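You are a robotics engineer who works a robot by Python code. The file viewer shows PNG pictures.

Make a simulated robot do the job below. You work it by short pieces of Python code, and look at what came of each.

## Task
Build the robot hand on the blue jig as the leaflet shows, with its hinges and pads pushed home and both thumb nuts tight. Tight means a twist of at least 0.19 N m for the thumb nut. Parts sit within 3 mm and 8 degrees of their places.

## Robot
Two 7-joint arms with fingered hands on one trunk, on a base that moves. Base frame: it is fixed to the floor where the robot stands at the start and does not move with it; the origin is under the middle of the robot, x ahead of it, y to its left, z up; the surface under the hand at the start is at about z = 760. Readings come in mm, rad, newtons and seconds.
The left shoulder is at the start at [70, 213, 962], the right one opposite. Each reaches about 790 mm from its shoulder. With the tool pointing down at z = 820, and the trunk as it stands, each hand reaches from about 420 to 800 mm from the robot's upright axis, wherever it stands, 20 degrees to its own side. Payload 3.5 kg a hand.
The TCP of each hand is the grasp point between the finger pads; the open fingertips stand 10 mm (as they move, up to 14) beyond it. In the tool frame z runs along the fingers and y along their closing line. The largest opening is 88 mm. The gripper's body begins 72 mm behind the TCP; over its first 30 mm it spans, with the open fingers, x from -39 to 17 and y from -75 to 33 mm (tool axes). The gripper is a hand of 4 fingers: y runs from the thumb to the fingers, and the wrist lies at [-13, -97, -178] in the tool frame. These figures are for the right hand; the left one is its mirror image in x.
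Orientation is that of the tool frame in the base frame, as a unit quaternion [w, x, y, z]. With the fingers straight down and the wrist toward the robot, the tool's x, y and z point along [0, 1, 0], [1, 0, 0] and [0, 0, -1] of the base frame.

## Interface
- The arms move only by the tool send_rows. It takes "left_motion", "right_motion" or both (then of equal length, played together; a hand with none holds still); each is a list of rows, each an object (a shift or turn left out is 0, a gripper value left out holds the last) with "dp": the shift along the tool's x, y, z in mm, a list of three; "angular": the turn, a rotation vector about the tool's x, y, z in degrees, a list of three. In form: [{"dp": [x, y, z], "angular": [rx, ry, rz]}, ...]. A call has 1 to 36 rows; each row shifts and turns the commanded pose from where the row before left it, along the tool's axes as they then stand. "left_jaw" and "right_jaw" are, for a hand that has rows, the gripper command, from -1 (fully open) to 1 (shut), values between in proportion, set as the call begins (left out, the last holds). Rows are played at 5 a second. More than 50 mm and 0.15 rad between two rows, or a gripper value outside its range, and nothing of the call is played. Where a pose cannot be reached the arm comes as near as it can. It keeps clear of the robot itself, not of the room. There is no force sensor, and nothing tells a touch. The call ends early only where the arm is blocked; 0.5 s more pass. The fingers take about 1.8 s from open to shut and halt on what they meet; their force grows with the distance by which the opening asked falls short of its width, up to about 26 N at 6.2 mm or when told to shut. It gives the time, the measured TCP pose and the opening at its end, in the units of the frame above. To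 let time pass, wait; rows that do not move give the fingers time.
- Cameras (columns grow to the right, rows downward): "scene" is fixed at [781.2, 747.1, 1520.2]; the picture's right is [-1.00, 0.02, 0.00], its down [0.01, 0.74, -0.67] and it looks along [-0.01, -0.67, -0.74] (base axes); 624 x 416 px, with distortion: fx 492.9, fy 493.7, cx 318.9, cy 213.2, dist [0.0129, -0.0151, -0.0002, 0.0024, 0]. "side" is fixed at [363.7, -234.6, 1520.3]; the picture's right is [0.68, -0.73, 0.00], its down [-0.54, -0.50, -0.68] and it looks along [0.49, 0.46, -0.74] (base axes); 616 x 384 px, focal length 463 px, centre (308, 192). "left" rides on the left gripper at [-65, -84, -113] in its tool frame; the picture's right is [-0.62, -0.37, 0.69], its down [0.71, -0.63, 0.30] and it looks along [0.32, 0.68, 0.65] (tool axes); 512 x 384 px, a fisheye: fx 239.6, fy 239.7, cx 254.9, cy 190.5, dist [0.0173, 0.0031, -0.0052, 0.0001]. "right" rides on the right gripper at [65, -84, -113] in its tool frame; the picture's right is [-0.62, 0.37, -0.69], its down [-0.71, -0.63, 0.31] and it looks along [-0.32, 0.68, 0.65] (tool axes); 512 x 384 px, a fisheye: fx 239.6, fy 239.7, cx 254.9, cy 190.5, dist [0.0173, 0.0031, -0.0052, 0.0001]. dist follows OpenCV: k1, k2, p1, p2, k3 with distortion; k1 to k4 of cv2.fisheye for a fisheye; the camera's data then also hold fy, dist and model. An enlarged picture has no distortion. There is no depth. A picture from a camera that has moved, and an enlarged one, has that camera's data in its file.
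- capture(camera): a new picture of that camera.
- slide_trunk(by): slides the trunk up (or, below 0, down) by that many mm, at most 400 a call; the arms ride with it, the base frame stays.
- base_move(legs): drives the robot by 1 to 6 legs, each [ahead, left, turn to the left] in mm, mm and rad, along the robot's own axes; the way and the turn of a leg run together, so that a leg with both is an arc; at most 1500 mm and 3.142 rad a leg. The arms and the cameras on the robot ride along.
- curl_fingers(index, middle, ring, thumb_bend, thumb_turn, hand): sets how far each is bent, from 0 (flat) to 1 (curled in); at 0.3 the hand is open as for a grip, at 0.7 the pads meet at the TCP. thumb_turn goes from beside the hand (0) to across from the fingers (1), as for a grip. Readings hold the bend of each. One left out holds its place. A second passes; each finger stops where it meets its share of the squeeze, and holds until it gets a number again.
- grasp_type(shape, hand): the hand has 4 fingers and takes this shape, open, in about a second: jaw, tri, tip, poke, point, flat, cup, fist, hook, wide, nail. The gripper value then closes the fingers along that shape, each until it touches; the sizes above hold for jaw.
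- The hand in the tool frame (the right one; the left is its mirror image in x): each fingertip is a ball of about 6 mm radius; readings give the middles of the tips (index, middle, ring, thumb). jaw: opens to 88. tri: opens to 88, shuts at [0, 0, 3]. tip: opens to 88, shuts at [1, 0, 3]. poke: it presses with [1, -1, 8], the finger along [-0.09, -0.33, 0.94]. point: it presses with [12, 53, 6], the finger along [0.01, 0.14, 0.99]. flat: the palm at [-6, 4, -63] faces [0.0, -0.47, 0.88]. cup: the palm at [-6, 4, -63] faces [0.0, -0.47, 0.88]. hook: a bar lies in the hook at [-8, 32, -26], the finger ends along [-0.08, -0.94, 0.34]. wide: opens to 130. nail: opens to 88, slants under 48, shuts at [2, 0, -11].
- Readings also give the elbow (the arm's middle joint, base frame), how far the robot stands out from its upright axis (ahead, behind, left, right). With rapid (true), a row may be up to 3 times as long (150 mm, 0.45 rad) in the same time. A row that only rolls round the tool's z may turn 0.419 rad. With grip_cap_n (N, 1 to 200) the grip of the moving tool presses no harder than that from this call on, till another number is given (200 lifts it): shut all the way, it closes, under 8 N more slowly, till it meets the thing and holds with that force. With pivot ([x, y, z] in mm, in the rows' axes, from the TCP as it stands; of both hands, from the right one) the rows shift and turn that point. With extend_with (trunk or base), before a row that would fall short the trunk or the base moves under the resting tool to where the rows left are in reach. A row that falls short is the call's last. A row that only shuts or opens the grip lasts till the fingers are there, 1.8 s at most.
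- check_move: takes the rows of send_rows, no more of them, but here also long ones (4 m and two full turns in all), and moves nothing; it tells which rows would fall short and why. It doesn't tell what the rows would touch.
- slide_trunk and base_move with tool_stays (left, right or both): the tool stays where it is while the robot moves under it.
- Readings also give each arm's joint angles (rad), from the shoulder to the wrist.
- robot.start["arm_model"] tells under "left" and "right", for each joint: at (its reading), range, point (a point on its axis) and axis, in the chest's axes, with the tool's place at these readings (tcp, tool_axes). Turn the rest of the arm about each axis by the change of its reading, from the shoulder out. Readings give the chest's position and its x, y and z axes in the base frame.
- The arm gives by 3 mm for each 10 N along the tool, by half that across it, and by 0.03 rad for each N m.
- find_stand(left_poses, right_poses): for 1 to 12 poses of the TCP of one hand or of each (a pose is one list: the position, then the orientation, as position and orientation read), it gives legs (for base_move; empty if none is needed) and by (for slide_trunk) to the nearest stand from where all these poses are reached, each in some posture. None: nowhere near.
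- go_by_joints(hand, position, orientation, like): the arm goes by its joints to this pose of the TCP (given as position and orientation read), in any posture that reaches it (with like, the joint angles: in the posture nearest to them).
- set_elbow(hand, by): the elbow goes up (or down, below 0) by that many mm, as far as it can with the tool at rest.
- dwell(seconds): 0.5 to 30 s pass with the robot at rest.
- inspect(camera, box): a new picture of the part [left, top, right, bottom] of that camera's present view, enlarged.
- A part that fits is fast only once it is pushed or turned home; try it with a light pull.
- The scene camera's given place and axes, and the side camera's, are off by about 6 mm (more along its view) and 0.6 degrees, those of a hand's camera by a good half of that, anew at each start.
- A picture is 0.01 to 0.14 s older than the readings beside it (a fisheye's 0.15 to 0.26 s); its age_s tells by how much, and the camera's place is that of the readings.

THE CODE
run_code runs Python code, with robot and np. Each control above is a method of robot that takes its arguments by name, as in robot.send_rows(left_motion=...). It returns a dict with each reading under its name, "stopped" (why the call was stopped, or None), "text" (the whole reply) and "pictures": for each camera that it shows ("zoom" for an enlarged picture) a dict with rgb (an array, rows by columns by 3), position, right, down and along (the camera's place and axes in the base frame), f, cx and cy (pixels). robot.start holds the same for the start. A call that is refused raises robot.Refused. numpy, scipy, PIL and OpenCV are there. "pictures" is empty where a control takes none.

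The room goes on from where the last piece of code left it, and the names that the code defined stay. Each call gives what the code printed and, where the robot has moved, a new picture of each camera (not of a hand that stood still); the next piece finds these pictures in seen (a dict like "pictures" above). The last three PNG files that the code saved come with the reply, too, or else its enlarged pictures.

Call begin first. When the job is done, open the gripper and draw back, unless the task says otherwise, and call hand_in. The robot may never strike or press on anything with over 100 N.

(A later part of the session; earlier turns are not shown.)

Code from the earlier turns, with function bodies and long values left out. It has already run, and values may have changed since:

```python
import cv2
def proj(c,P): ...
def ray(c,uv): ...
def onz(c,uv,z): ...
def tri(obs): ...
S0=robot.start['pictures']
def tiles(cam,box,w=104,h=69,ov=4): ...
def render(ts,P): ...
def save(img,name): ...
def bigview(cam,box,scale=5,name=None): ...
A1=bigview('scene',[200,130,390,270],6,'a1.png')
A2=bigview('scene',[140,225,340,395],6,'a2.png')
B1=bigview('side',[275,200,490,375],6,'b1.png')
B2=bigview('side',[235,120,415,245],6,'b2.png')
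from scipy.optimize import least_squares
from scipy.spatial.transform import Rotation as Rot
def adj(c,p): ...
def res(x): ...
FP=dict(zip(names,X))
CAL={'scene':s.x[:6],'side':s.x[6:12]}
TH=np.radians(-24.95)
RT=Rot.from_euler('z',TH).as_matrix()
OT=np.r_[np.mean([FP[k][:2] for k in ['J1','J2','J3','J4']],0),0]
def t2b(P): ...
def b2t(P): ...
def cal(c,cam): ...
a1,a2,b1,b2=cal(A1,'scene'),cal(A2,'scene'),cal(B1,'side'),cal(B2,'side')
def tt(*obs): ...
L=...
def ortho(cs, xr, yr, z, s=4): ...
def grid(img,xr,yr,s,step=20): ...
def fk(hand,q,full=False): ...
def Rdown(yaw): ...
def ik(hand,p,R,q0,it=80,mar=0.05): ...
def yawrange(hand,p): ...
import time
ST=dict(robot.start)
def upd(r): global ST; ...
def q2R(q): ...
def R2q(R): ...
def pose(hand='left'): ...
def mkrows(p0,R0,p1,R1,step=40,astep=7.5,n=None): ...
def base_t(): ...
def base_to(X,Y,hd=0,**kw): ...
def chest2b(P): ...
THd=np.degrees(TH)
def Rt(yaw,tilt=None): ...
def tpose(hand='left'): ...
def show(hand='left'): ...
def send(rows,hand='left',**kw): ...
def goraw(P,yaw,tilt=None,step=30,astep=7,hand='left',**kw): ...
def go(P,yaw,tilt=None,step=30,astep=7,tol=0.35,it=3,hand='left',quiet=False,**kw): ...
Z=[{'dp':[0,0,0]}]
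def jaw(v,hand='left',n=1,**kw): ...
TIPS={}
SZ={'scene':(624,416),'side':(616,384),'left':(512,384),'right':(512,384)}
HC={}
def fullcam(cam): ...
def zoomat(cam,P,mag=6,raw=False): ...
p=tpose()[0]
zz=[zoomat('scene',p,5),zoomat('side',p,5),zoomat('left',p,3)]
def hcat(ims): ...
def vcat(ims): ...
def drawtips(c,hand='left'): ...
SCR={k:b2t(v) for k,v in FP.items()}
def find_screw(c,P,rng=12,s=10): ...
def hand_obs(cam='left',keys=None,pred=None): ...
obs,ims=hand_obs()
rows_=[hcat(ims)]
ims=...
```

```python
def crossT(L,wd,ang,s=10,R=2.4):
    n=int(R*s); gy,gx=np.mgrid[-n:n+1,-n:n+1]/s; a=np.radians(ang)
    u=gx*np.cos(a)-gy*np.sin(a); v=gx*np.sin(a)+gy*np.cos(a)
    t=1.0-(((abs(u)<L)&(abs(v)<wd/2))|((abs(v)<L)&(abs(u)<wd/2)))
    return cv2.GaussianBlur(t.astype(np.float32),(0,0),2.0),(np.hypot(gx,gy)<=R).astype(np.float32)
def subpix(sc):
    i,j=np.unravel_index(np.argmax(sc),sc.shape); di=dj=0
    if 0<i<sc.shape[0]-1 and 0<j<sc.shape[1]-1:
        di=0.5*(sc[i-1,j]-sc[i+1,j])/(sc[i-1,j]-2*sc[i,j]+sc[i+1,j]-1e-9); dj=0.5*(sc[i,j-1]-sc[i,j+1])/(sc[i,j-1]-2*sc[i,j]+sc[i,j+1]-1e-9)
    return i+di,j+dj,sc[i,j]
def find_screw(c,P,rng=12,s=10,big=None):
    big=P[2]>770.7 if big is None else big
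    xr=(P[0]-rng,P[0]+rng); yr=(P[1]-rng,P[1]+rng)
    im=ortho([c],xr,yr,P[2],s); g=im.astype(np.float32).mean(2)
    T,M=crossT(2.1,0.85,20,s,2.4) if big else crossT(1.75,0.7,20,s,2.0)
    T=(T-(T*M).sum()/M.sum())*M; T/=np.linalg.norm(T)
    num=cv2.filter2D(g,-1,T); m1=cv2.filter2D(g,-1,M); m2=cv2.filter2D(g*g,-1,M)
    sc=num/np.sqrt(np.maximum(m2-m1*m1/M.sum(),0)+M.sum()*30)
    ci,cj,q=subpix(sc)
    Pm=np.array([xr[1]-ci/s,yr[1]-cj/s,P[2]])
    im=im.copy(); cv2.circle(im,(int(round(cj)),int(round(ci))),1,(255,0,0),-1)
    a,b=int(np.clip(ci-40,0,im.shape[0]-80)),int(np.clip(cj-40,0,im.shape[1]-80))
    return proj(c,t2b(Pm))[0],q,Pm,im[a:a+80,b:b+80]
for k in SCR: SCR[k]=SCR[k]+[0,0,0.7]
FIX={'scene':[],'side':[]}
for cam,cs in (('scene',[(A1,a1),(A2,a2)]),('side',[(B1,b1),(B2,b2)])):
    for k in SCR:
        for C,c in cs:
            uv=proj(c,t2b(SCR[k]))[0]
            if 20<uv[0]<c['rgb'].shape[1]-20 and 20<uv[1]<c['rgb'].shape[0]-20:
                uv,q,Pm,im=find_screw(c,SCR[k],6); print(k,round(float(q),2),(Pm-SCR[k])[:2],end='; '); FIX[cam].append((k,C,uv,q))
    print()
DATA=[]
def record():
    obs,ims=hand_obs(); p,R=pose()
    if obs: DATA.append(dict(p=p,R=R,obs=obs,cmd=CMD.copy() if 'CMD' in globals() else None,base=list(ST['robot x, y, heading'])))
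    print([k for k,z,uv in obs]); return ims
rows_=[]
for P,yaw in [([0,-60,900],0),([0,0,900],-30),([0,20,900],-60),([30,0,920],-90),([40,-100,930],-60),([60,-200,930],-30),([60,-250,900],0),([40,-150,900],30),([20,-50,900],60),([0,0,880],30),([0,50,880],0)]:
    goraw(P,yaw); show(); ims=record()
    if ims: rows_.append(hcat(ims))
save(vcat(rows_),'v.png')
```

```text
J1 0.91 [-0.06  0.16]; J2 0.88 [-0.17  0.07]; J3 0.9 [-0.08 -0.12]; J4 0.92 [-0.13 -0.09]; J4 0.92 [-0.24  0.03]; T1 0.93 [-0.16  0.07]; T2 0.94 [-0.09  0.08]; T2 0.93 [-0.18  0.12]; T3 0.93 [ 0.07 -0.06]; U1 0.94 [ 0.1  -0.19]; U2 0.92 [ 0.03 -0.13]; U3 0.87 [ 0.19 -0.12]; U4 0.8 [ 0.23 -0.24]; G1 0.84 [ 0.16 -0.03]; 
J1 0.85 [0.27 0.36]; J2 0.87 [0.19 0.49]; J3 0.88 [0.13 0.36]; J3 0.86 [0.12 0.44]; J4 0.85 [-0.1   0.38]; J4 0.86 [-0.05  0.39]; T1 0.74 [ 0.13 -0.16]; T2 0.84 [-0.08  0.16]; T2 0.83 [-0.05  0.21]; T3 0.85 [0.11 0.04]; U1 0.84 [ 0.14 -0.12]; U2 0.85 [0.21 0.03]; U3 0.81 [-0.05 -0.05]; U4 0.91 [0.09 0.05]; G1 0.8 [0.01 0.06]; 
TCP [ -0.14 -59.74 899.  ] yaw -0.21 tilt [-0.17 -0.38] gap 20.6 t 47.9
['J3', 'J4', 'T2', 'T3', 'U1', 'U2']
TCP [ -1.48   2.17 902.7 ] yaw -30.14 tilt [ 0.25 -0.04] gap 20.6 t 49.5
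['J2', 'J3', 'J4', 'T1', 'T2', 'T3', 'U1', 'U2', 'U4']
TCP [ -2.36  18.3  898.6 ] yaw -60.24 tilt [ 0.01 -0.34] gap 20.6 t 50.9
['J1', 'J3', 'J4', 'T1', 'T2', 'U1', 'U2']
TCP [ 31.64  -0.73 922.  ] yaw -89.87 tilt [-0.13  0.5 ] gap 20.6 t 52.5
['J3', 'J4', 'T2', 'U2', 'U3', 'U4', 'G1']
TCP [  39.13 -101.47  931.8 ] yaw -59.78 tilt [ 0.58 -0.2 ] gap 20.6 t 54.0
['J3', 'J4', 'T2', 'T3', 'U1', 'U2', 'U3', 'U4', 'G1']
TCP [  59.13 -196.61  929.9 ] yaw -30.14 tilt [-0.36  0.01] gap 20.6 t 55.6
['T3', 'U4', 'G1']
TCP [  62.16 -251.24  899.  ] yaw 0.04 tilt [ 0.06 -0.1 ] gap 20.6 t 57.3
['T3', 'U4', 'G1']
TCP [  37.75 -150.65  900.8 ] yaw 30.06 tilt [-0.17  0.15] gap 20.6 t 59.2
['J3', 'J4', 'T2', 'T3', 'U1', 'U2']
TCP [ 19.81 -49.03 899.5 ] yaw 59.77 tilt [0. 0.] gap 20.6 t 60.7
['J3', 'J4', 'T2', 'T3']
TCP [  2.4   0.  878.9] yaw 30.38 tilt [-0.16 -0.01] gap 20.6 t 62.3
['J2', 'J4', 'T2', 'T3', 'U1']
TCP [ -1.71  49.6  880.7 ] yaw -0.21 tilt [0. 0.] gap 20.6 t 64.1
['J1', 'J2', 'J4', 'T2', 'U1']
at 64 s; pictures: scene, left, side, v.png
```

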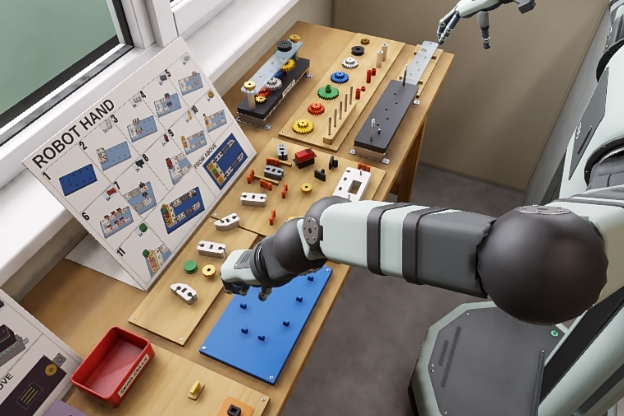

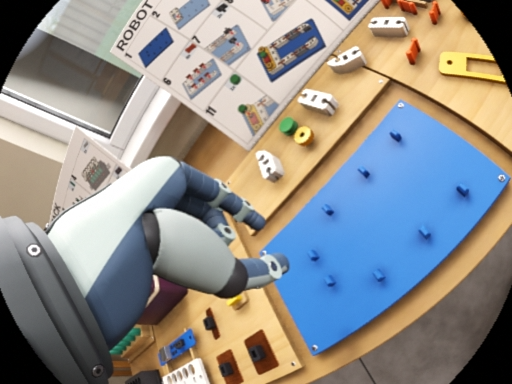

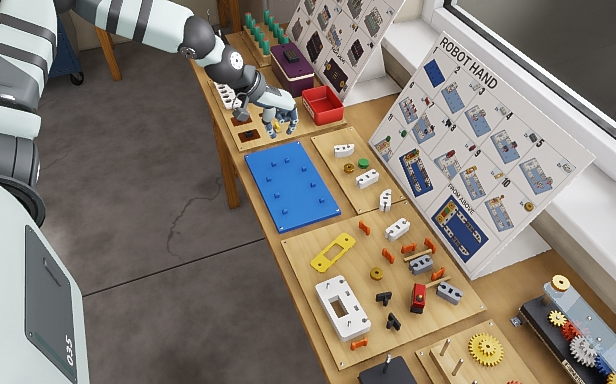

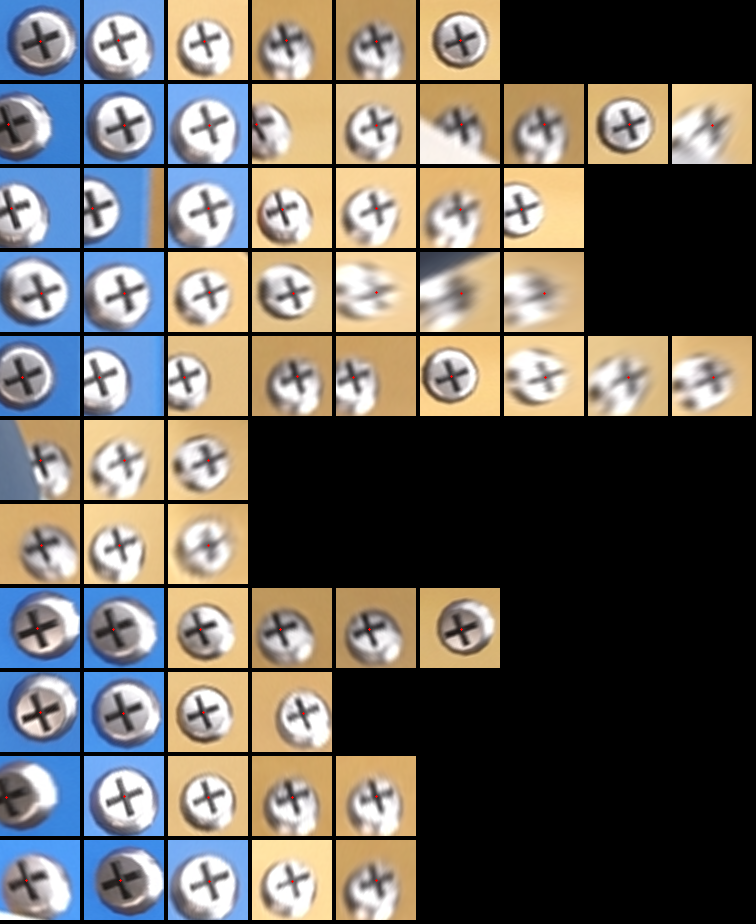

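```python
def orth(M):
    U,_,Vt=np.linalg.svd(M); return U@Vt
M0=orth(np.array([[-0.62,-0.37,0.69],[0.71,-0.63,0.30],[0.32,0.68,0.65]]).T); P0=np.array([-65,-84,-113.])
def handcam(z,p,R,mount):
    d=dict(z); M=R@Rot.from_rotvec(mount[3:]).as_matrix()@M0
    d['position']=p+R@(P0+mount[:3]); d['right'],d['down'],d['along']=M.T; return d
def dpose(p,R,x): return p+x[:3],Rot.from_rotvec(x[3:]).as_matrix()@R
names=list(SCR)
def bundle(DATA,x0=None):
    N=len(DATA)
    def res(x):
        pa,pb,mt=x[:6],x[6:12],x[12:18]; zj,zt=x[18:20]; X=dict(zip(names,x[20:20+3*len(names)].reshape(-1,3))); D=x[20+3*len(names):].reshape(N,6); r=[]
        for cam,pp in (('scene',pa),('side',pb)):
            for k,C,uv,q in FIX[cam]: r+=list((proj(adj(C,pp),X[k])[0]-uv)/0.4)
        for d,dx in zip(DATA,D):
            p,R=dpose(d['p'],d['R'],dx)
            for k,z,uv in d['obs']: r+=list((proj(handcam(z,p,R,mt),X[k])[0]-uv)/(0.7*z['f']/1200))
        for n in names:
            if n[0]=='J': r.append((X[n][2]-zj)/0.05)
            if n[0] in 'TU': r.append((X[n][2]-zt)/0.05)
        r+=list(pa[:3]/8)+list(pb[:3]/8)+list(pa[3:]/0.01)+list(pb[3:]/0.01)+list(mt[:3]/4)+list(mt[3:]/0.008)
        r+=list((D[:,:3]/1.2).ravel())+list((D[:,3:]/0.004).ravel())
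        return np.array(r)
    if x0 is None: x0=np.r_[CAL['scene'],CAL['side'],np.zeros(6),772.3,769.2,np.array([t2b(SCR[k]) for k in names]).ravel(),np.zeros(6*N)]
    s=least_squares(res,x0,x_scale='jac',max_nfev=15)
    s=least_squares(res,s.x,x_scale='jac',loss='soft_l1',f_scale=2,max_nfev=15)
    return s
t0=time.time(); s=bundle(DATA); x=s.x; print(time.time()-t0,s.cost)
print('scene',x[:3],np.degrees(x[3:6]),'side',x[6:9],np.degrees(x[9:12]),'mount',x[12:15],np.degrees(x[15:18]),x[18:20])
X=dict(zip(names,x[20:20+3*len(names)].reshape(-1,3))); D=x[20+3*len(names):].reshape(-1,6)
for k in names: print(k,b2t(X[k]))
for d,dx in zip(DATA,D):
    p,R=dpose(d['p'],d['R'],dx); z=d['obs'][0][1]; Mz=orth(np.stack([z['right'],z['down'],z['along']],1))
    print(dx[:3]@RT,np.degrees(dx[3:])@RT,'| camdata in true tool',R.T@(z['position']-p),np.degrees(Rot.from_matrix(R.T@Mz@M0.T).as_rotvec()))
print(np.round(s.fun[:200],1))
```

```text
6.94823431968689 1041.7559663519507
scene [-6.33  2.55  5.41] [-0.57  0.11  1.  ] side [12.98  2.4  -2.79] [0.02 0.06 0.85] mount [-4.08  6.05 -2.27] [ 0.04  0.32 -1.29] [780.5  777.28]
J1 [ 58.31 121.13 780.5 ]
J2 [-66.44 119.12 780.48]
J3 [ -62.59 -108.69  780.5 ]
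J4 [  62.3  -106.63  780.52]
T1 [102.83 122.78 777.27]
T2 [ 107.19 -122.83  777.29]
T3 [ 205.6  -121.71  777.27]
U1 [ 205.85 -140.26  777.3 ]
U2 [ -65.96 -144.37  777.26]
U3 [ -61.43 -406.3   777.28]
U4 [ 210.57 -401.73  777.3 ]
G1 [  67.97 -438.15  777.55]
[ 0.42  0.11 -2.25] [ 0.15 -0.19 -0.57] | camdata in true tool [ -66.41  -83.53 -115.51] [ 0.09  0.03 -0.61]
[ 0.83 -1.2  -1.19] [-0.12 -0.11 -0.57] | camdata in true tool [ -66.83  -83.69 -114.05] [-0.07  0.11 -0.49]
[ 1.08 -2.2   0.37] [-0.26 -0.09  1.68] | camdata in true tool [ -62.38  -87.47 -113.4 ] [0.05 0.09 1.62]
[-0.27 -1.72 -0.61] [ 0.24  0.16 -0.48] | camdata in true tool [ -67.04  -84.85 -113.53] [-0.19  0.19 -0.47]
[ 1.31 -0.44 -1.38] [-0.03 -0.01 -0.57] | camdata in true tool [ -66.17  -83.83 -113.83] [-0.26  0.12 -0.57]
[-5.82  8.65 12.23] [0.02 0.15 0.88] | camdata in true tool [ -69.85  -75.67 -100.5 ] [-0.27  0.1   0.69]
[-3.66 -1.23  7.56] [ 1.44 -0.89  0.82] | camdata in true tool [ -60.15  -78.41 -107.43] [ 0.83 -1.45  0.73]
[ 2.65  0.71 -0.69] [ 0.15 -0.22 -0.45] | camdata in true tool [ -65.62  -84.89 -113.64] [ 0.13 -0.04 -0.61]
[ 1.91 -0.36 -3.97] [-0.25  0.84 -0.1 ] | camdata in true tool [ -63.86  -86.75 -116.7 ] [-0.86 -0.56 -0.28]
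[-0.22  1.49 -1.59] [-0.91  0.04 -0.58] | camdata in true tool [ -69.22  -85.81 -112.17] [-0.7   0.77 -0.63]
[ 0.13 -0.58 -1.72] [-0.37  0.06 -0.56] | camdata in true tool [ -68.16  -83.37 -113.  ] [-0.12  0.24 -0.58]
[  -0.4   -0.1   -0.3   -0.7    0.6   -1.1   -0.     1.3   -0.4    0.4   -0.2   -0.3    0.2    0.8   -0.2    0.4   -0.2   -1.    -0.8    0.4    1.1   -1.3
    1.3   -0.2   -2.3    3.5    1.2   -0.    -0.5   -0.4    0.4   -0.5    0.1    0.3    0.4    0.7   -0.3   -0.3   -0.5   -0.1   -0.9   -0.8   -0.4   -0.3
   -0.5   -0.     2.3    2.     0.8    0.6   -0.2    0.     0.6   -0.5   -0.5   -1.2   -0.3    0.9    0.4   -0.    -0.4    0.9   -0.3    0.3    1.    -1.1
   -0.1   -0.    -0.4   -0.2   -0.3    0.3   -0.3    0.5   -0.3    0.3    0.7   -0.4    0.     0.     0.3   -2.1    0.5   -0.5    0.5   -0.1   -1.2    0.6
    0.5   -0.    -0.1   -1.     0.1    0.3   -0.4   -0.     0.     0.1   -0.2    0.    -0.     0.6   -0.1    0.5    0.3    0.4   -0.4   -0.9   -0.3   -0.4
    0.1    0.1    0.1    1.1    0.4   -0.9   -0.2    0.     0.2   -0.2    0.2   -0.6    0.3   86.2   -0.4   -1.5   -0.2    0.2    0.2    0.3   -0.1    1.1
    0.3   -1.8   -0.6   14.3   24.3  -17.8   -1.1    0.1   -0.4   28.3   26.7   -1.9   -0.9    0.1    0.9    0.3   -0.    -0.6   -0.7   -0.4    1.4   -0.1
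   -0.4    0.5   -0.8   -0.1   -4.5   -0.8   20.     3.    37.1   -0.7 -189.6   -0.2    0.2    0.6   -0.    -0.9   -0.8    1.     2.2   -2.1   -0.5    1.
    0.4   -0.6    0.1    0.4   -0.8    0.1   -0.1    0.2    0.7   -0.4   -0.    -0.3   -0.1    0.5   -0.2    0.2   -0.3    0.3   -0.4   -0.1    0.3   -0.8
    0.3    0.7]
at 64 s; pictures: none, as the robot has not moved
```

```python
def apply_bundle(x):
    global CAL,MOUNT,SCR,TH,THd,RT,OT,a1,a2,b1,b2
    CAL={'scene':x[:6].copy(),'side':x[6:12].copy()}; MOUNT=x[12:18].copy()
    X=dict(zip(names,x[20:20+3*len(names)].reshape(-1,3)))
    d=(X['J1']-X['J4']+X['J2']-X['J3'])[:2]; TH=np.arctan2(d[1],d[0])-np.pi/2; THd=np.degrees(TH)
    RT=Rot.from_euler('z',TH).as_matrix(); OT=np.r_[np.mean([X[k][:2] for k in ['J1','J2','J3','J4']],0),0]
    SCR={k:b2t(v) for k,v in X.items()}
    a1,a2,b1,b2=cal(A1,'scene'),cal(A2,'scene'),cal(B1,'side'),cal(B2,'side')
apply_bundle(x)
good=[0,1,3,4,7]; mean_dx=D[good].mean(0)
RAW=[dict(d) for d in DATA]
def redetect(RAW,pred,rng):
    out=[]
    for i,d in enumerate(RAW):
        p,R=pred(i,d); obs=[]
        for k in SCR:
            best=None
            for _,z,_ in d['obs']:
                c=handcam(z,p,R,MOUNT); uv=proj(c,t2b(SCR[k]))[0]; h,w=z['rgb'].shape[:2]
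                m=min(uv[0],uv[1],w-uv[0],h-uv[1])
                if m>25 and (t2b(SCR[k])-c['position'])@c['along']>0 and (best is None or m>best[0]): best=(m,z,c)
            if best:
                uv,q,Pm,im=find_screw(best[2],SCR[k],rng,big=k[0]=='J')
                if q>0.75: obs.append((k,best[1],uv)); print(k,'%.2f'%q,(Pm-SCR[k])[:2].round(1),end=' ')
        print(); out.append(dict(d,obs=obs))
    return out
DATA=redetect(RAW,lambda i,d:dpose(d['p'],d['R'],mean_dx),8)
def report(s):
    x=s.x; print('cost',s.cost,'max',np.abs(s.fun).max())
    print('scene',x[:3],np.degrees(x[3:6]),'side',x[6:9],np.degrees(x[9:12]),'mount',x[12:15],np.degrees(x[15:18]),x[18:20])
    D=x[20+3*len(names):].reshape(-1,6)
    for d,dx in zip(DATA,D):
        if not d['obs']: continue
        p,R=dpose(d['p'],d['R'],dx); z=d['obs'][0][1]; Mz=orth(np.stack([z['right'],z['down'],z['along']],1))
        print(len(d['obs']),dx[:3]@RT,np.degrees(dx[3:])@RT,'| camdata in true tool',R.T@(z['position']-p),np.degrees(Rot.from_matrix(R.T@Mz@M0.T).as_rotvec()))
s=bundle(DATA); report(s); apply_bundle(s.x); print(SCR,THd,OT)
```

```text
J3 0.82 [ 0.4 -0.7] J4 0.92 [ 1.  -0.8] T2 0.91 [ 1.  -0.8] T3 0.79 [ 1.2 -0.3] U1 0.83 [ 1.1 -0.7] U2 0.86 [ 0.4 -0.9] 
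J1 0.79 [0.3 1.5] J2 0.84 [0.  1.2] J3 0.87 [0.1 1.1] J4 0.92 [-0.2  1.3] T1 0.79 [0.4 1.6] T2 0.90 [-0.3  1.4] T3 0.77 [-0.7  2. ] U1 0.80 [-0.5  1.7] U2 0.89 [0.2 1.3] U4 0.80 [-2.   3.8] 
J1 0.79 [ 3.2 -0.3] J3 0.86 [-5.1  6.6] J4 0.86 [-6.4  1.7] T1 0.81 [ 2.9 -2. ] 
J3 0.89 [1.8 1.3] J4 0.91 [1.7 0.8] T2 0.93 [1.8 0.9] U2 0.92 [1.9 1.5] U3 0.86 [1.5 0.5] 
J3 0.87 [-0.2  0.1] J4 0.91 [-0.   0.2] T2 0.94 [0.  0.3] U1 0.79 [0.  0.6] U2 0.88 [-0.1  0.1] U3 0.93 [0.1 0.7] U4 0.82 [-0.1  0.2] G1 0.78 [0.1 1.3] 
U4 0.91 [-5.1  0.3] G1 0.89 [-4.3  2.1] 
U1 0.85 [-1.8 -1. ] U4 0.91 [-3.5 -1.3] G1 0.82 [-3.1 -0.2] 
J3 0.75 [-1.8 -1.3] J4 0.82 [-2.2 -1.7] T2 0.79 [-2.4 -1.9] T3 0.78 [-2.6 -1.8] U2 0.79 [-1.9 -1.4] 
J3 0.82 [0.3 0.9] J4 0.81 [0.5 2.6] T2 0.80 [0.9 3.1] T3 0.89 [1.  4.9] U1 0.90 [1.2 4.5] U2 0.83 [0.8 0.7] 
J2 0.90 [1. 2.] J4 0.89 [ 0.8 -0.2] T2 0.93 [ 0.6 -0.1] T3 0.78 [-0.1  0.3] U1 0.78 [-0.3  0.1] 
J1 0.81 [1.8 1.8] J2 0.87 [1.2 1.4] J4 0.92 [0.7 1.1] T2 0.91 [0.7 1.2] U1 0.82 [0.7 1.3] 
cost 34.41412538378673 max 9.234111633217406
scene [2.17 5.1  8.89] [-0.36  0.25  0.19] side [ 3.56  7.08 -4.67] [ 0.13 -0.02  0.05] mount [-1.72  4.83  0.72] [ 0.07  0.16 -0.02] [777.4  774.01]
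6 [-0.87  1.1  -1.14] [ 0.1  -0.06 -0.04] | camdata in true tool [ -66.69  -83.1  -114.14] [-0.05  0.08 -0.08]
10 [0.19 0.08 0.09] [-0.01 -0.1  -0.13] | camdata in true tool [ -66.8   -83.13 -112.78] [-0.14  0.02 -0.05]
4 [ 0.69 -0.43  1.86] [-0.17 -0.08  2.12] | camdata in true tool [ -62.24  -86.4  -111.82] [-0.04  0.05  2.05]
5 [-0.72 -0.37  0.4 ] [ 0.2   0.03 -0.05] | camdata in true tool [ -65.71  -83.94 -112.73] [-0.15  0.06 -0.04]
8 [-0.6  -0.09 -0.19] [ 0.08 -0.1  -0.14] | camdata in true tool [ -63.8   -83.15 -112.73] [-0.31 -0.01 -0.13]
2 [ 0.41 -0.11  0.64] [-0.12 -0.01  0.16] | camdata in true tool [ -66.41  -84.12 -112.39] [-0.07  0.14 -0.03]
3 [-0.46 -0.12  0.19] [0.03 0.06 0.06] | camdata in true tool [ -64.89  -82.58 -111.97] [-0.12 -0.05 -0.03]
5 [0.97 0.58 0.53] [0.04 0.02 0.17] | camdata in true tool [ -65.42  -84.6  -112.04] [-0.13 -0.06  0.  ]
6 [ 0.83 -1.97 -0.97] [-0.03  0.13 -0.79] | camdata in true tool [ -65.97  -82.95 -113.95] [-0.31 -0.06 -0.96]
5 [-0.56  0.77 -0.89] [-0.18 -0.13  0.01] | camdata in true tool [ -66.8   -84.81 -112.9 ] [-0.18  0.21 -0.05]
5 [ 0.27 -0.01 -0.41] [-0.05  0.1  -0.05] | camdata in true tool [ -67.37  -84.19 -112.  ] [-0.17 -0.07 -0.07]
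{'J1': array([ 62.72, 114.5 , 777.4 ]), 'J2': array([-62.72, 114.51, 777.41]), 'J3': array([ -62.72, -114.48,  777.4 ]), 'J4': array([  62.72, -114.53,  777.4 ]), 'T1': array([107.51, 115.44, 774.01]), 'T2': array([ 107.56, -131.48,  774.01]), 'T3': array([ 206.17, -131.5 ,  774.01]), 'U1': array([ 206.16, -150.42,  774.01]), 'U2': array([ -66.7 , -150.33,  774.01]), 'U3': array([ -66.67, -413.41,  774.02]), 'U4': array([ 206.22, -413.42,  774.01]), 'G1': array([  62.82, -447.3 ,  773.97])} -24.79760345277492 [859.18 287.57   0.  ]
at 64 s; pictures: none, as the robot has not moved
```

```python
CMD={'p':None,'R':None}
def sync():
    CMD['p'],CMD['R']=pose()
def dwell(t=0.6): return upd(robot.dwell(seconds=t))
def mv_b(p,R,step=30,astep=7,n=None,**kw):
    rows=mkrows(CMD['p'],CMD['R'],p,R,step,astep,n); r=send(rows,'left',**kw); CMD['p'],CMD['R']=p.copy(),R.copy()
    if r['stopped'] or any(('reach' in k or 'short' in k) for k in r): print('** move ended early; CMD resynced'); sync(); CMD['bad']=True
    return r
def mv(P,yaw,tilt=None,step=30,astep=7,n=None,**kw): return mv_b(t2b(P),Rt(yaw,tilt),step,astep,n,**kw)
def fullcam(cam):
    if cam in CAL: return cal(S0[cam],cam)
    p,R=pose(cam)
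    if cam=='left': return handcam(S0[cam],p,R,MOUNT)
    c=dict(S0[cam]); c['position']=p+R@HC[cam]['position']
    for k in('right','down','along'): c[k]=R@HC[cam][k]
    return c
def hand_obs(keys=None,rng=6,qmin=0.78):
    obs=[]; fc=fullcam('left'); p,R=pose()
    for k in keys or SCR:
        d=t2b(SCR[k])-fc['position']
        if d@fc['along']<0.55*np.linalg.norm(d) or -d[2]<0.5*np.linalg.norm(d): continue
        uv=proj(fc,t2b(SCR[k]))[0]
        if not(10<uv[0]<502 and 10<uv[1]<374): continue
        z=zoomat('left',SCR[k]); uv,q,Pm,im=find_screw(handcam(z,p,R,MOUNT),SCR[k],rng,big=k[0]=='J')
        if q>qmin: obs.append((k,z,uv))
    return obs
def record():
    obs=hand_obs(); p,R=pose()
    DATA.append(dict(p=p,R=R,obs=obs,cmd=(CMD['p'].copy(),CMD['R'].copy()),q=ST['left_joint angles'])); print([k for k,z,uv in obs])
DATA=[]; dwell(); sync()
for P,yaw in [([0,50,880],0),([0,20,880],-30),([0,20,880],-60),([30,30,900],-90),([40,-60,900],-90),([40,-100,920],-60),([60,-150,950],-30),([40,-150,900],0),([40,-100,900],30),([20,-20,900],60),([0,0,880],30),([0,50,880],0),([1,50,880],0),([2,50,880],0),([2,51,880],0),([0,50,880],0)]:
    mv(P,yaw); dwell(0.8); record()
def bundle(DATA,x0=None):
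    N=len(DATA)
    def res(x):
        pa,pb,mt=x[:6],x[6:12],x[12:18]; zj,zt=x[18:20]; X=dict(zip(names,x[20:20+3*len(names)].reshape(-1,3))); D=x[20+3*len(names):].reshape(N,6); r=[]
        for cam,pp in (('scene',pa),('side',pb)):
            for k,C,uv,q in FIX[cam]: r+=list((proj(adj(C,pp),X[k])[0]-uv)/0.4)
        for d,dx in zip(DATA,D):
            p,R=dpose(d['p'],d['R'],dx)
            for k,z,uv in d['obs']: r+=list((proj(handcam(z,p,R,mt),X[k])[0]-uv)/(0.5*z['f']/1200))
        for n in names:
            if n[0]=='J': r.append((X[n][2]-zj)/0.05)
            if n[0] in 'TU': r.append((X[n][2]-zt)/0.05)
        for a,b,L in [('J1','J2',126),('J3','J4',126),('J1','J4',230),('J2','J3',230)]: r.append((np.linalg.norm(X[a]-X[b])-L)/0.05)
        r+=list(pa[:3]/8)+list(pb[:3]/8)+list(pa[3:]/0.01)+list(pb[3:]/0.01)+list(mt[:3]/4)+list(mt[3:]/0.008)
        r+=list((D[:,:3]/0.7).ravel())+list((D[:,3:]/0.002).ravel())
        return np.array(r)
    if x0 is None: x0=np.r_[CAL['scene'],CAL['side'],MOUNT,SCR['J1'][2],SCR['U1'][2],np.array([t2b(SCR[k]) for k in names]).ravel(),np.zeros(6*N)]
    s=least_squares(res,x0,x_scale='jac',max_nfev=10)
    s=least_squares(res,s.x,x_scale='jac',loss='soft_l1',f_scale=2,max_nfev=10)
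    return s
s=bundle(DATA); report(s); apply_bundle(s.x); print(SCR,THd,OT)
D=s.x[20+3*len(names):].reshape(-1,6)
for d,dx in zip(DATA,D):
    p,R=dpose(d['p'],d['R'],dx); print('true-cmd',(p-d['cmd'][0])@RT,np.degrees(Rot.from_matrix(R@d['cmd'][1].T).as_rotvec())@RT,' read-cmd',(d['p']-d['cmd'][0])@RT)
```

```text
['J1', 'J2', 'J4', 'T2', 'U1']
['J1', 'J2', 'J3', 'J4', 'T2', 'U1', 'U2']
['J1', 'J2', 'J3', 'J4', 'T1', 'T2', 'U2']
['J1', 'J2', 'J3', 'J4', 'T1', 'U2']
['J3', 'J4', 'T2', 'U2']
['J3', 'J4', 'T2', 'U1', 'U2', 'U3', 'U4', 'G1']
['J3', 'J4', 'T2', 'U2', 'U4', 'G1']
['J1', 'J3', 'J4', 'T2', 'T3', 'U1', 'U2', 'U4']
['J2', 'J3', 'J4', 'T2', 'U2']
['J1', 'J3', 'J4', 'T1', 'T2']
['J2', 'J4', 'T1', 'T2', 'U1']
['J1', 'J2', 'J4', 'T2', 'U1']
['J1', 'J2', 'J4', 'T2', 'U1']
['J1', 'J2', 'J4', 'T2', 'U1']
['J1', 'J2', 'J4', 'T2', 'U1']
['J1', 'J2', 'J4', 'T2', 'U1']
cost 33.50108435349154 max 1.8348437326489926
scene [-0.38  6.02 10.25] [-0.36  0.25  0.42] side [ 3.09  2.08 -3.44] [ 0.11 -0.03  0.29] mount [-2.54  5.12  1.31] [ 0.13  0.13 -0.22] [775.34 772.  ]
5 [ 0.8   0.11 -0.77] [-0.05 -0.07  0.08] | camdata in true tool [ -65.42  -82.43 -112.84] [-0.15  0.06 -0.07]
7 [-0.5   0.02  0.55] [ 0.11  0.02 -0.03] | camdata in true tool [ -65.7   -83.49 -113.34] [-0.16  0.05 -0.05]
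7 [-0.48 -1.19  0.27] [-0.19  0.04  0.01] | camdata in true tool [ -65.53  -83.6  -112.21] [-0.06 -0.01  0.01]
6 [0.92 0.07 0.55] [-0.14  0.    0.01] | camdata in true tool [ -64.64  -83.69 -112.07] [-0.   -0.07  0.  ]
4 [ 0.01  0.42 -0.71] [ 0.02 -0.    0.02] | camdata in true tool [ -65.65  -84.54 -112.39] [-0.28  0.06  0.02]
8 [-0.28  0.09 -0.37] [ 0.06  0.1  -0.07] | camdata in true tool [ -65.04  -84.08 -113.22] [-0.14  0.07  0.01]
6 [-0.86 -0.53 -0.11] [-0.06 -0.01 -0.02] | camdata in true tool [ -65.09  -83.22 -111.88] [-0.16  0.03 -0.06]
8 [0.96 0.44 0.15] [0.08 0.04 0.04] | camdata in true tool [ -65.54  -83.05 -114.01] [-0.11  0.1   0.03]
5 [-0.34 -0.69 -0.01] [-0.1   0.01 -0.03] | camdata in true tool [ -66.44  -83.99 -111.91] [-0.18  0.1  -0.06]
5 [0.14 0.19 0.82] [-0.01  0.01  0.11] | camdata in true tool [ -66.61  -84.53 -111.93] [-0.15  0.11 -0.05]
5 [-0.44 -0.01  0.43] [0.03 0.09 0.02] | camdata in true tool [ -65.33  -84.02 -111.71] [-0.14  0.03 -0.05]
5 [ 0.97  0.05 -0.7 ] [ 0.01  0.03 -0.02] | camdata in true tool [ -66.47  -82.87 -112.56] [-0.23  0.02 -0.01]
5 [-0.06 -0.5  -0.45] [ 0.01 -0.01 -0.02] | camdata in true tool [ -64.91  -82.2  -112.99] [-0.08  0.05 -0.  ]
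5 [ 0.38  0.96 -0.74] [ 0.06 -0.01 -0.01] | camdata in true tool [ -66.06  -82.97 -112.53] [ 0.04 -0.13 -0.04]
5 [-0.28  0.36 -0.05] [ 0.03  0.01 -0.03] | camdata in true tool [ -65.29  -83.67 -112.47] [-0.08 -0.05  0.08]
5 [-0.73  0.18  1.28] [ 0.03 -0.01 -0.02] | camdata in true tool [ -66.17  -84.13 -112.86] [-0.14 -0.03 -0.09]
{'J1': array([ 62.99, 115.01, 775.34]), 'J2': array([-62.99, 115.  , 775.35]), 'J3': array([ -62.99, -115.  ,  775.34]), 'J4': array([  62.99, -115.01,  775.35]), 'T1': array([108., 116., 772.]), 'T2': array([ 108.04, -132.04,  772.  ]), 'T3': array([ 207.07, -132.05,  772.  ]), 'U1': array([ 207.14, -151.07,  772.  ]), 'U2': array([ -67.  , -151.02,  771.99]), 'U3': array([ -66.95, -415.23,  772.  ]), 'U4': array([ 207.18, -415.22,  772.  ]), 'G1': array([  63.15, -449.28,  771.99])} -24.564866369178322 [858.94 286.7    0.  ]
true-cmd [-0.58 -0.36 -0.27] [-0.09  0.09  0.13]  read-cmd [-1.38 -0.47  0.5 ]
true-cmd [ 0.47 -0.33  0.35] [-0.2   0.19 -0.07]  read-cmd [ 0.96 -0.35 -0.2 ]
true-cmd [ 0.65 -0.25 -0.23] [ 0.01 -0.11  0.08]  read-cmd [ 1.14  0.94 -0.5 ]
true-cmd [-0.47 -0.48 -0.85] [-0.05  0.14  0.1 ]  read-cmd [-1.4  -0.55 -1.4 ]
true-cmd [ 0.81  0.76 -0.41] [0.11 0.14 0.1 ]  read-cmd [0.8  0.34 0.3 ]
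true-cmd [ 1.54 -0.41  0.53] [ 0.01  0.2  -0.11]  read-cmd [ 1.82 -0.5   0.9 ]
true-cmd [1.06 1.2  0.89] [0.12 0.31 0.17]  read-cmd [1.92 1.72 1.  ]
true-cmd [ 1.27 -0.43 -0.05] [ 0.04  0.2  -0.23]  read-cmd [ 0.31 -0.87 -0.2 ]
true-cmd [-0.43 -1.83 -0.21] [-0.07  0.12  0.2 ]  read-cmd [-0.08 -1.15 -0.2 ]
true-cmd [ 0.82 -0.95 -1.78] [-0.12  0.24  0.13]  read-cmd [ 0.69 -1.14 -2.6 ]
true-cmd [ 2.1   0.97 -0.77] [ 0.07 -0.17 -0.07]  read-cmd [ 2.54  0.98 -1.2 ]
true-cmd [ 0.02  0.32 -1.7 ] [0.01 0.03 0.12]  read-cmd [-0.95  0.27 -1.  ]
true-cmd [-0.03  0.25 -2.45] [ 0.01 -0.01  0.12]  read-cmd [ 0.03  0.74 -2.  ]
true-cmd [-0.06  0.07 -1.14] [ 0.06 -0.01  0.13]  read-cmd [-0.44 -0.88 -0.4 ]
true-cmd [ 0.63  0.08 -0.95] [0.03 0.01 0.11]  read-cmd [ 0.91 -0.27 -0.9 ]
true-cmd [ 1.5   0.7  -1.32] [ 0.03 -0.01  0.13]  read-cmd [ 2.23  0.52 -2.6 ]
at 96 s; pictures: scene, left, side, 376_zoom.png, 377_zoom.png, 378_zoom.png
```

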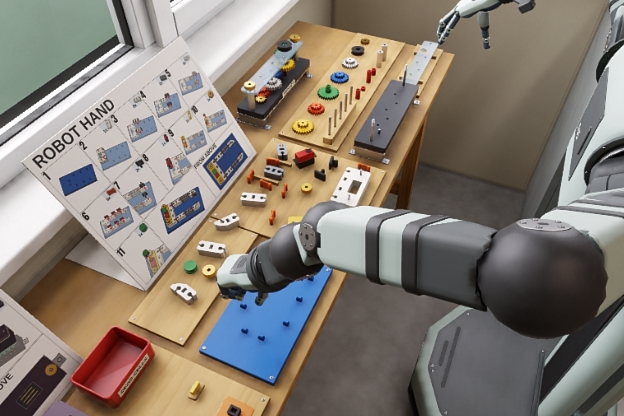

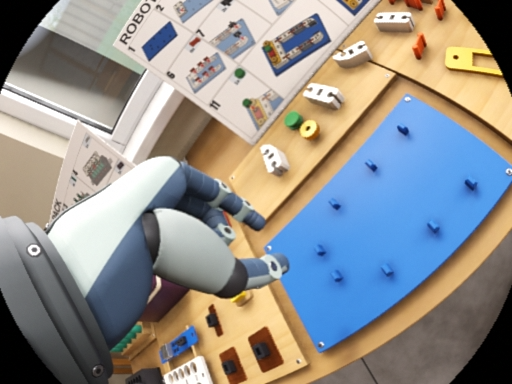

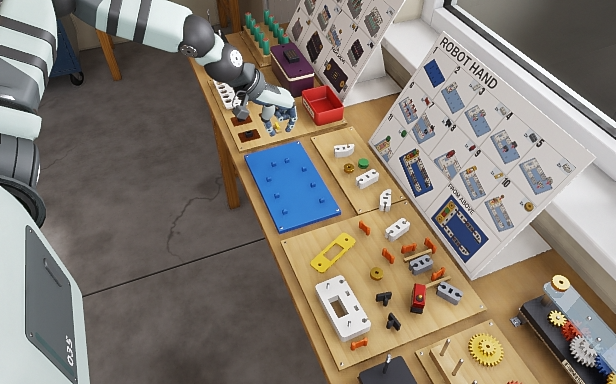

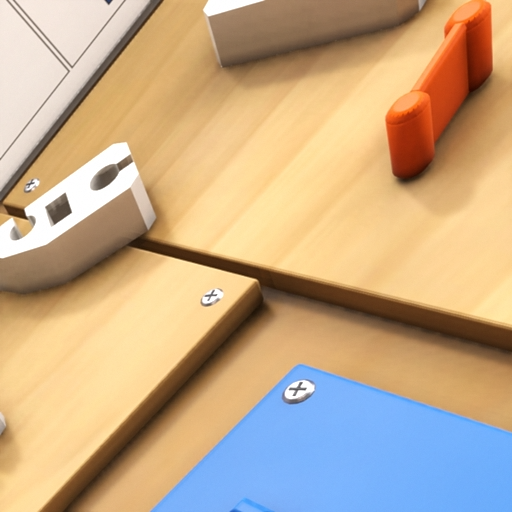

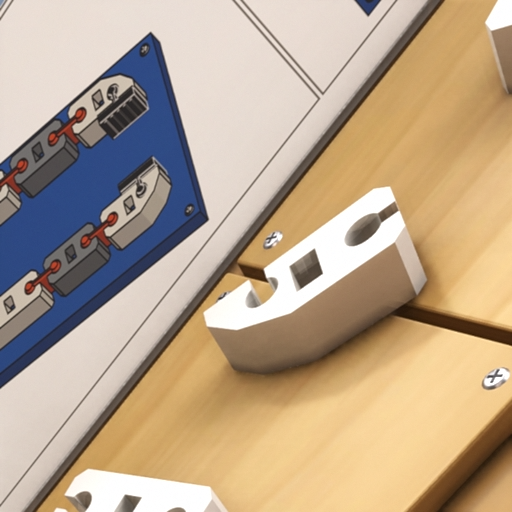

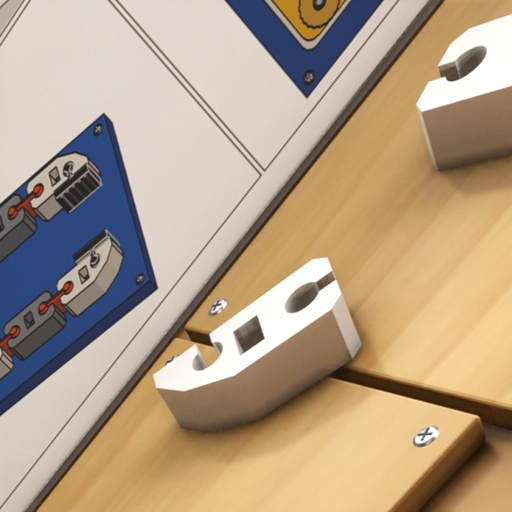

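```python
def retri(L):
    for k,v in L.items():
        o=[]
        for c,uv in v:
            C={A1['cx']:a1,A2['cx']:a2,B1['cx']:b1,B2['cx']:b2}[c['cx']]; o.append((C,uv))
        print(k,*tt(*o))
retri(L)
def lortho(cs,c,yaw,z,hx,hy,s=12,gr=2):
    # part frame: picture right = local x (direction yaw), picture up = local y
    xs=np.arange(-hx,hx,1/s); ys=np.arange(hy,-hy,-1/s); gx,gy=np.meshgrid(xs,ys); a=np.radians(yaw)
    P=np.stack([c[0]+gx*np.cos(a)-gy*np.sin(a),c[1]+gx*np.sin(a)+gy*np.cos(a),np.full_like(gx,z)],-1)
    im=render(cs,t2b(P)).copy()
    if gr:
        for x in np.arange(-(hx//gr)*gr,hx,gr):
            for y in np.arange(-(hy//gr)*gr,hy,gr):
                big=(x%10==0 and y%10==0); cv2.circle(im,(int(round((x+hx)*s)),int(round((hy-y)*s))),2 if big else 0,(255,0,0) if big else (0,255,0),-1)
    return im
ZL=789.0
save(vcat([hcat([lortho([a],(150.5,-213.6),17.4,ZL,32,16),lortho([b],(150.5,-213.6),17.4,ZL,32,16)]) for a,b in [(a1,b1)]]+
 [hcat([lortho([a],(149.7,-304.6),4.8,ZL,32,16),lortho([b],(149.7,-304.6),4.8,ZL,32,16)]) for a,b in [(a1,b1)]]+
 [hcat([lortho([a],(150.5,40),-8,ZL,32,16),lortho([b],(150.5,40),-8,ZL,32,16)]) for a,b in [(a2,b2)]]),'v.png')
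```

```text
nut2 top [136.09 -17.87 785.12] [0.14, 0.14]
pulley top [175.33 -13.28 781.94] [0.08, 0.08]
nut1 top [  62.82 -289.53  785.  ] [0.1, 0.1]
stud1 [ -35.04 -286.98  803.54] [0.06, 0.06]
stud2 [ -31.55 -367.2   803.14] [0.15, 0.15]
palm key1 [  -7.06 -284.34  788.92] [0.16, 0.16]
palm key2 [  -3.06 -368.    789.06] [0.4, 0.4]
plate h1 [  47.15 -193.8   775.96] [0.17, 0.17]
plate h2 [ -25.54 -227.35  775.94] [0.11, 0.11]
shaft [  97.22 -375.24  814.57] [0.19, 0.19]
w1 a [ 167.34 -207.54  789.21] [0.08, 0.08]
w1 b [ 132.78 -218.35  789.06] [0.07, 0.07]
g1 a [ 162.27 -302.5   789.64] [0.09, 0.09]
g1 b [ 136.11 -304.7   789.17] [0.07, 0.07]
h1 a [  87.92 -174.14  790.33] [0.06, 0.06]
h1 b [  93.43 -195.26  790.06] [0.15, 0.15]
pad1 [  49.73 -347.73  789.85] [0.15, 0.15]
pad2 [  34.34 -387.75  789.85] [0.28, 0.28]
jigcorner top [ 69.6  120.86 773.03] [0.11, 0.11]
tray corner [ -73.76 -143.83  770.69] [0.65, 0.65]
at 96 s; pictures: v.png
```

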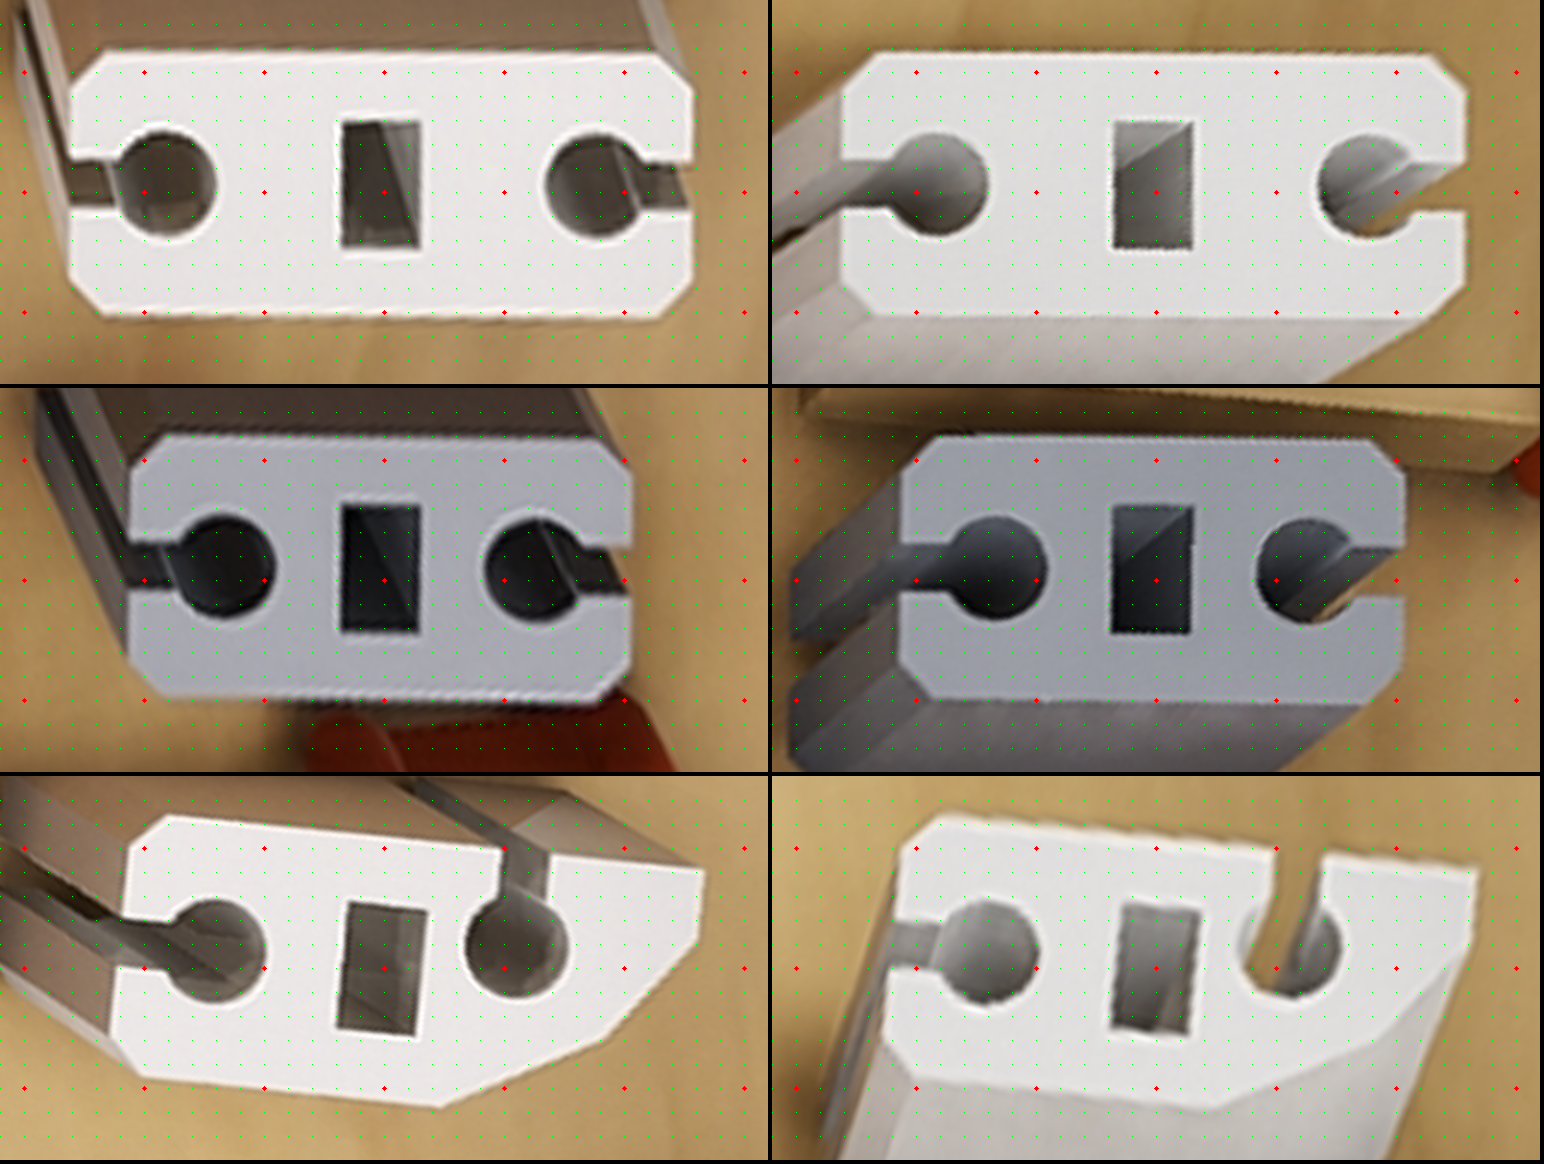

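```python
def truepose(obs=None,verbose=False):
    if obs is None: obs=hand_obs()
    p0,R0=pose()
    def res(x):
        p,R=dpose(p0,R0,x); r=list(x[:3]/0.65)+list(x[3:]/0.0018)
        for k,z,uv in obs: r+=list((proj(handcam(z,p,R,MOUNT),t2b(SCR[k]))[0]-uv)/(0.5*z['f']/1200))
        return np.array(r)
    s=least_squares(res,np.zeros(6),x_scale=[1,1,1,.003,.003,.003],loss='soft_l1',f_scale=2)
    if verbose: print('pnp',[o[0] for o in obs],'res',np.abs(s.fun[6:]).max().round(1) if obs else None,s.x[:3]@RT)
    return dpose(p0,R0,s.x)
TP=truepose(verbose=True)
def hz(P,mag=6): return handcam(zoomat('left',P,mag),TP[0],TP[1],MOUNT)
ZJ=773.5
PEG={'p+':(16,60),'p-':(-16,60),'w+':(42,20),'w-':(-42,20),'g+':(42,-33),'g-':(-42,-33),'t+':(42,-82),'t-':(-42,-82)}
def draw(c,polys,col=(255,0,0),im=None,up=1):
    if im is None:
        im=np.ascontiguousarray(c['rgb']).copy()
        if up!=1: im=cv2.resize(im,None,fx=up,fy=up,interpolation=cv2.INTER_CUBIC)
    for pl in polys:
        uv=(proj(c,t2b(pl))+0.5)*up-0.5; cv2.polylines(im,[np.round(uv*16).astype(np.int32)],False,col,1,cv2.LINE_AA,4)
    return im
def rect(cx,cy,hx,hy,z): return np.array([[cx-hx,cy-hy,z],[cx+hx,cy-hy,z],[cx+hx,cy+hy,z],[cx-hx,cy+hy,z],[cx-hx,cy-hy,z]])
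def crop(c,P,r,up=1):
    # square crop of about +-r mm round P
    uv=proj(c,t2b(P))[0]; n=int(r*c['f']/((t2b(P)-c['position'])@c['along'])); x0,y0=int(uv[0])-n,int(uv[1])-n
    d=dict(c); d['cx']=(c['cx']-x0+0.5)*up-0.5; d['cy']=(c['cy']-y0+0.5)*up-0.5; d['f']=c['f']*up
    Mx=np.array([[up,0,(0.5-x0)*up-0.5],[0,up,(0.5-y0)*up-0.5]],float)
    d['rgb']=cv2.warpAffine(np.ascontiguousarray(c['rgb']),Mx,(int(2*n*up),int(2*n*up)),flags=cv2.INTER_CUBIC); return d
def cropn(c,P,r,N=400):
    n=max(1,int(r*c['f']/((t2b(P)-c['position'])@c['along']))); return crop(c,P,r,N/(2*n))
ims=[]
for k in ['p-','w-','g+']:
    P=np.r_[PEG[k],ZJ+4]; row=[]
    for c in (hz(P),a2,b2):
        d=cropn(c,P,12,400); row.append(draw(d,[rect(*PEG[k],5,3,ZJ),rect(*PEG[k],5,3,ZJ+7)]))
    ims.append(hcat(row))
save(vcat(ims),'v.png')
save(vcat([lortho([a1],(-22,-326.5),-87.3,ZL,62,34,10),lortho([b1],(-22,-326.5),-87.3,ZL,62,34,10)]),'v2.png')
```

```text
pnp ['J1', 'J2', 'J4', 'T2', 'U1'] res 0.5 [-0.72  0.2   1.26]
at 96 s; pictures: v.png, v2.png
```

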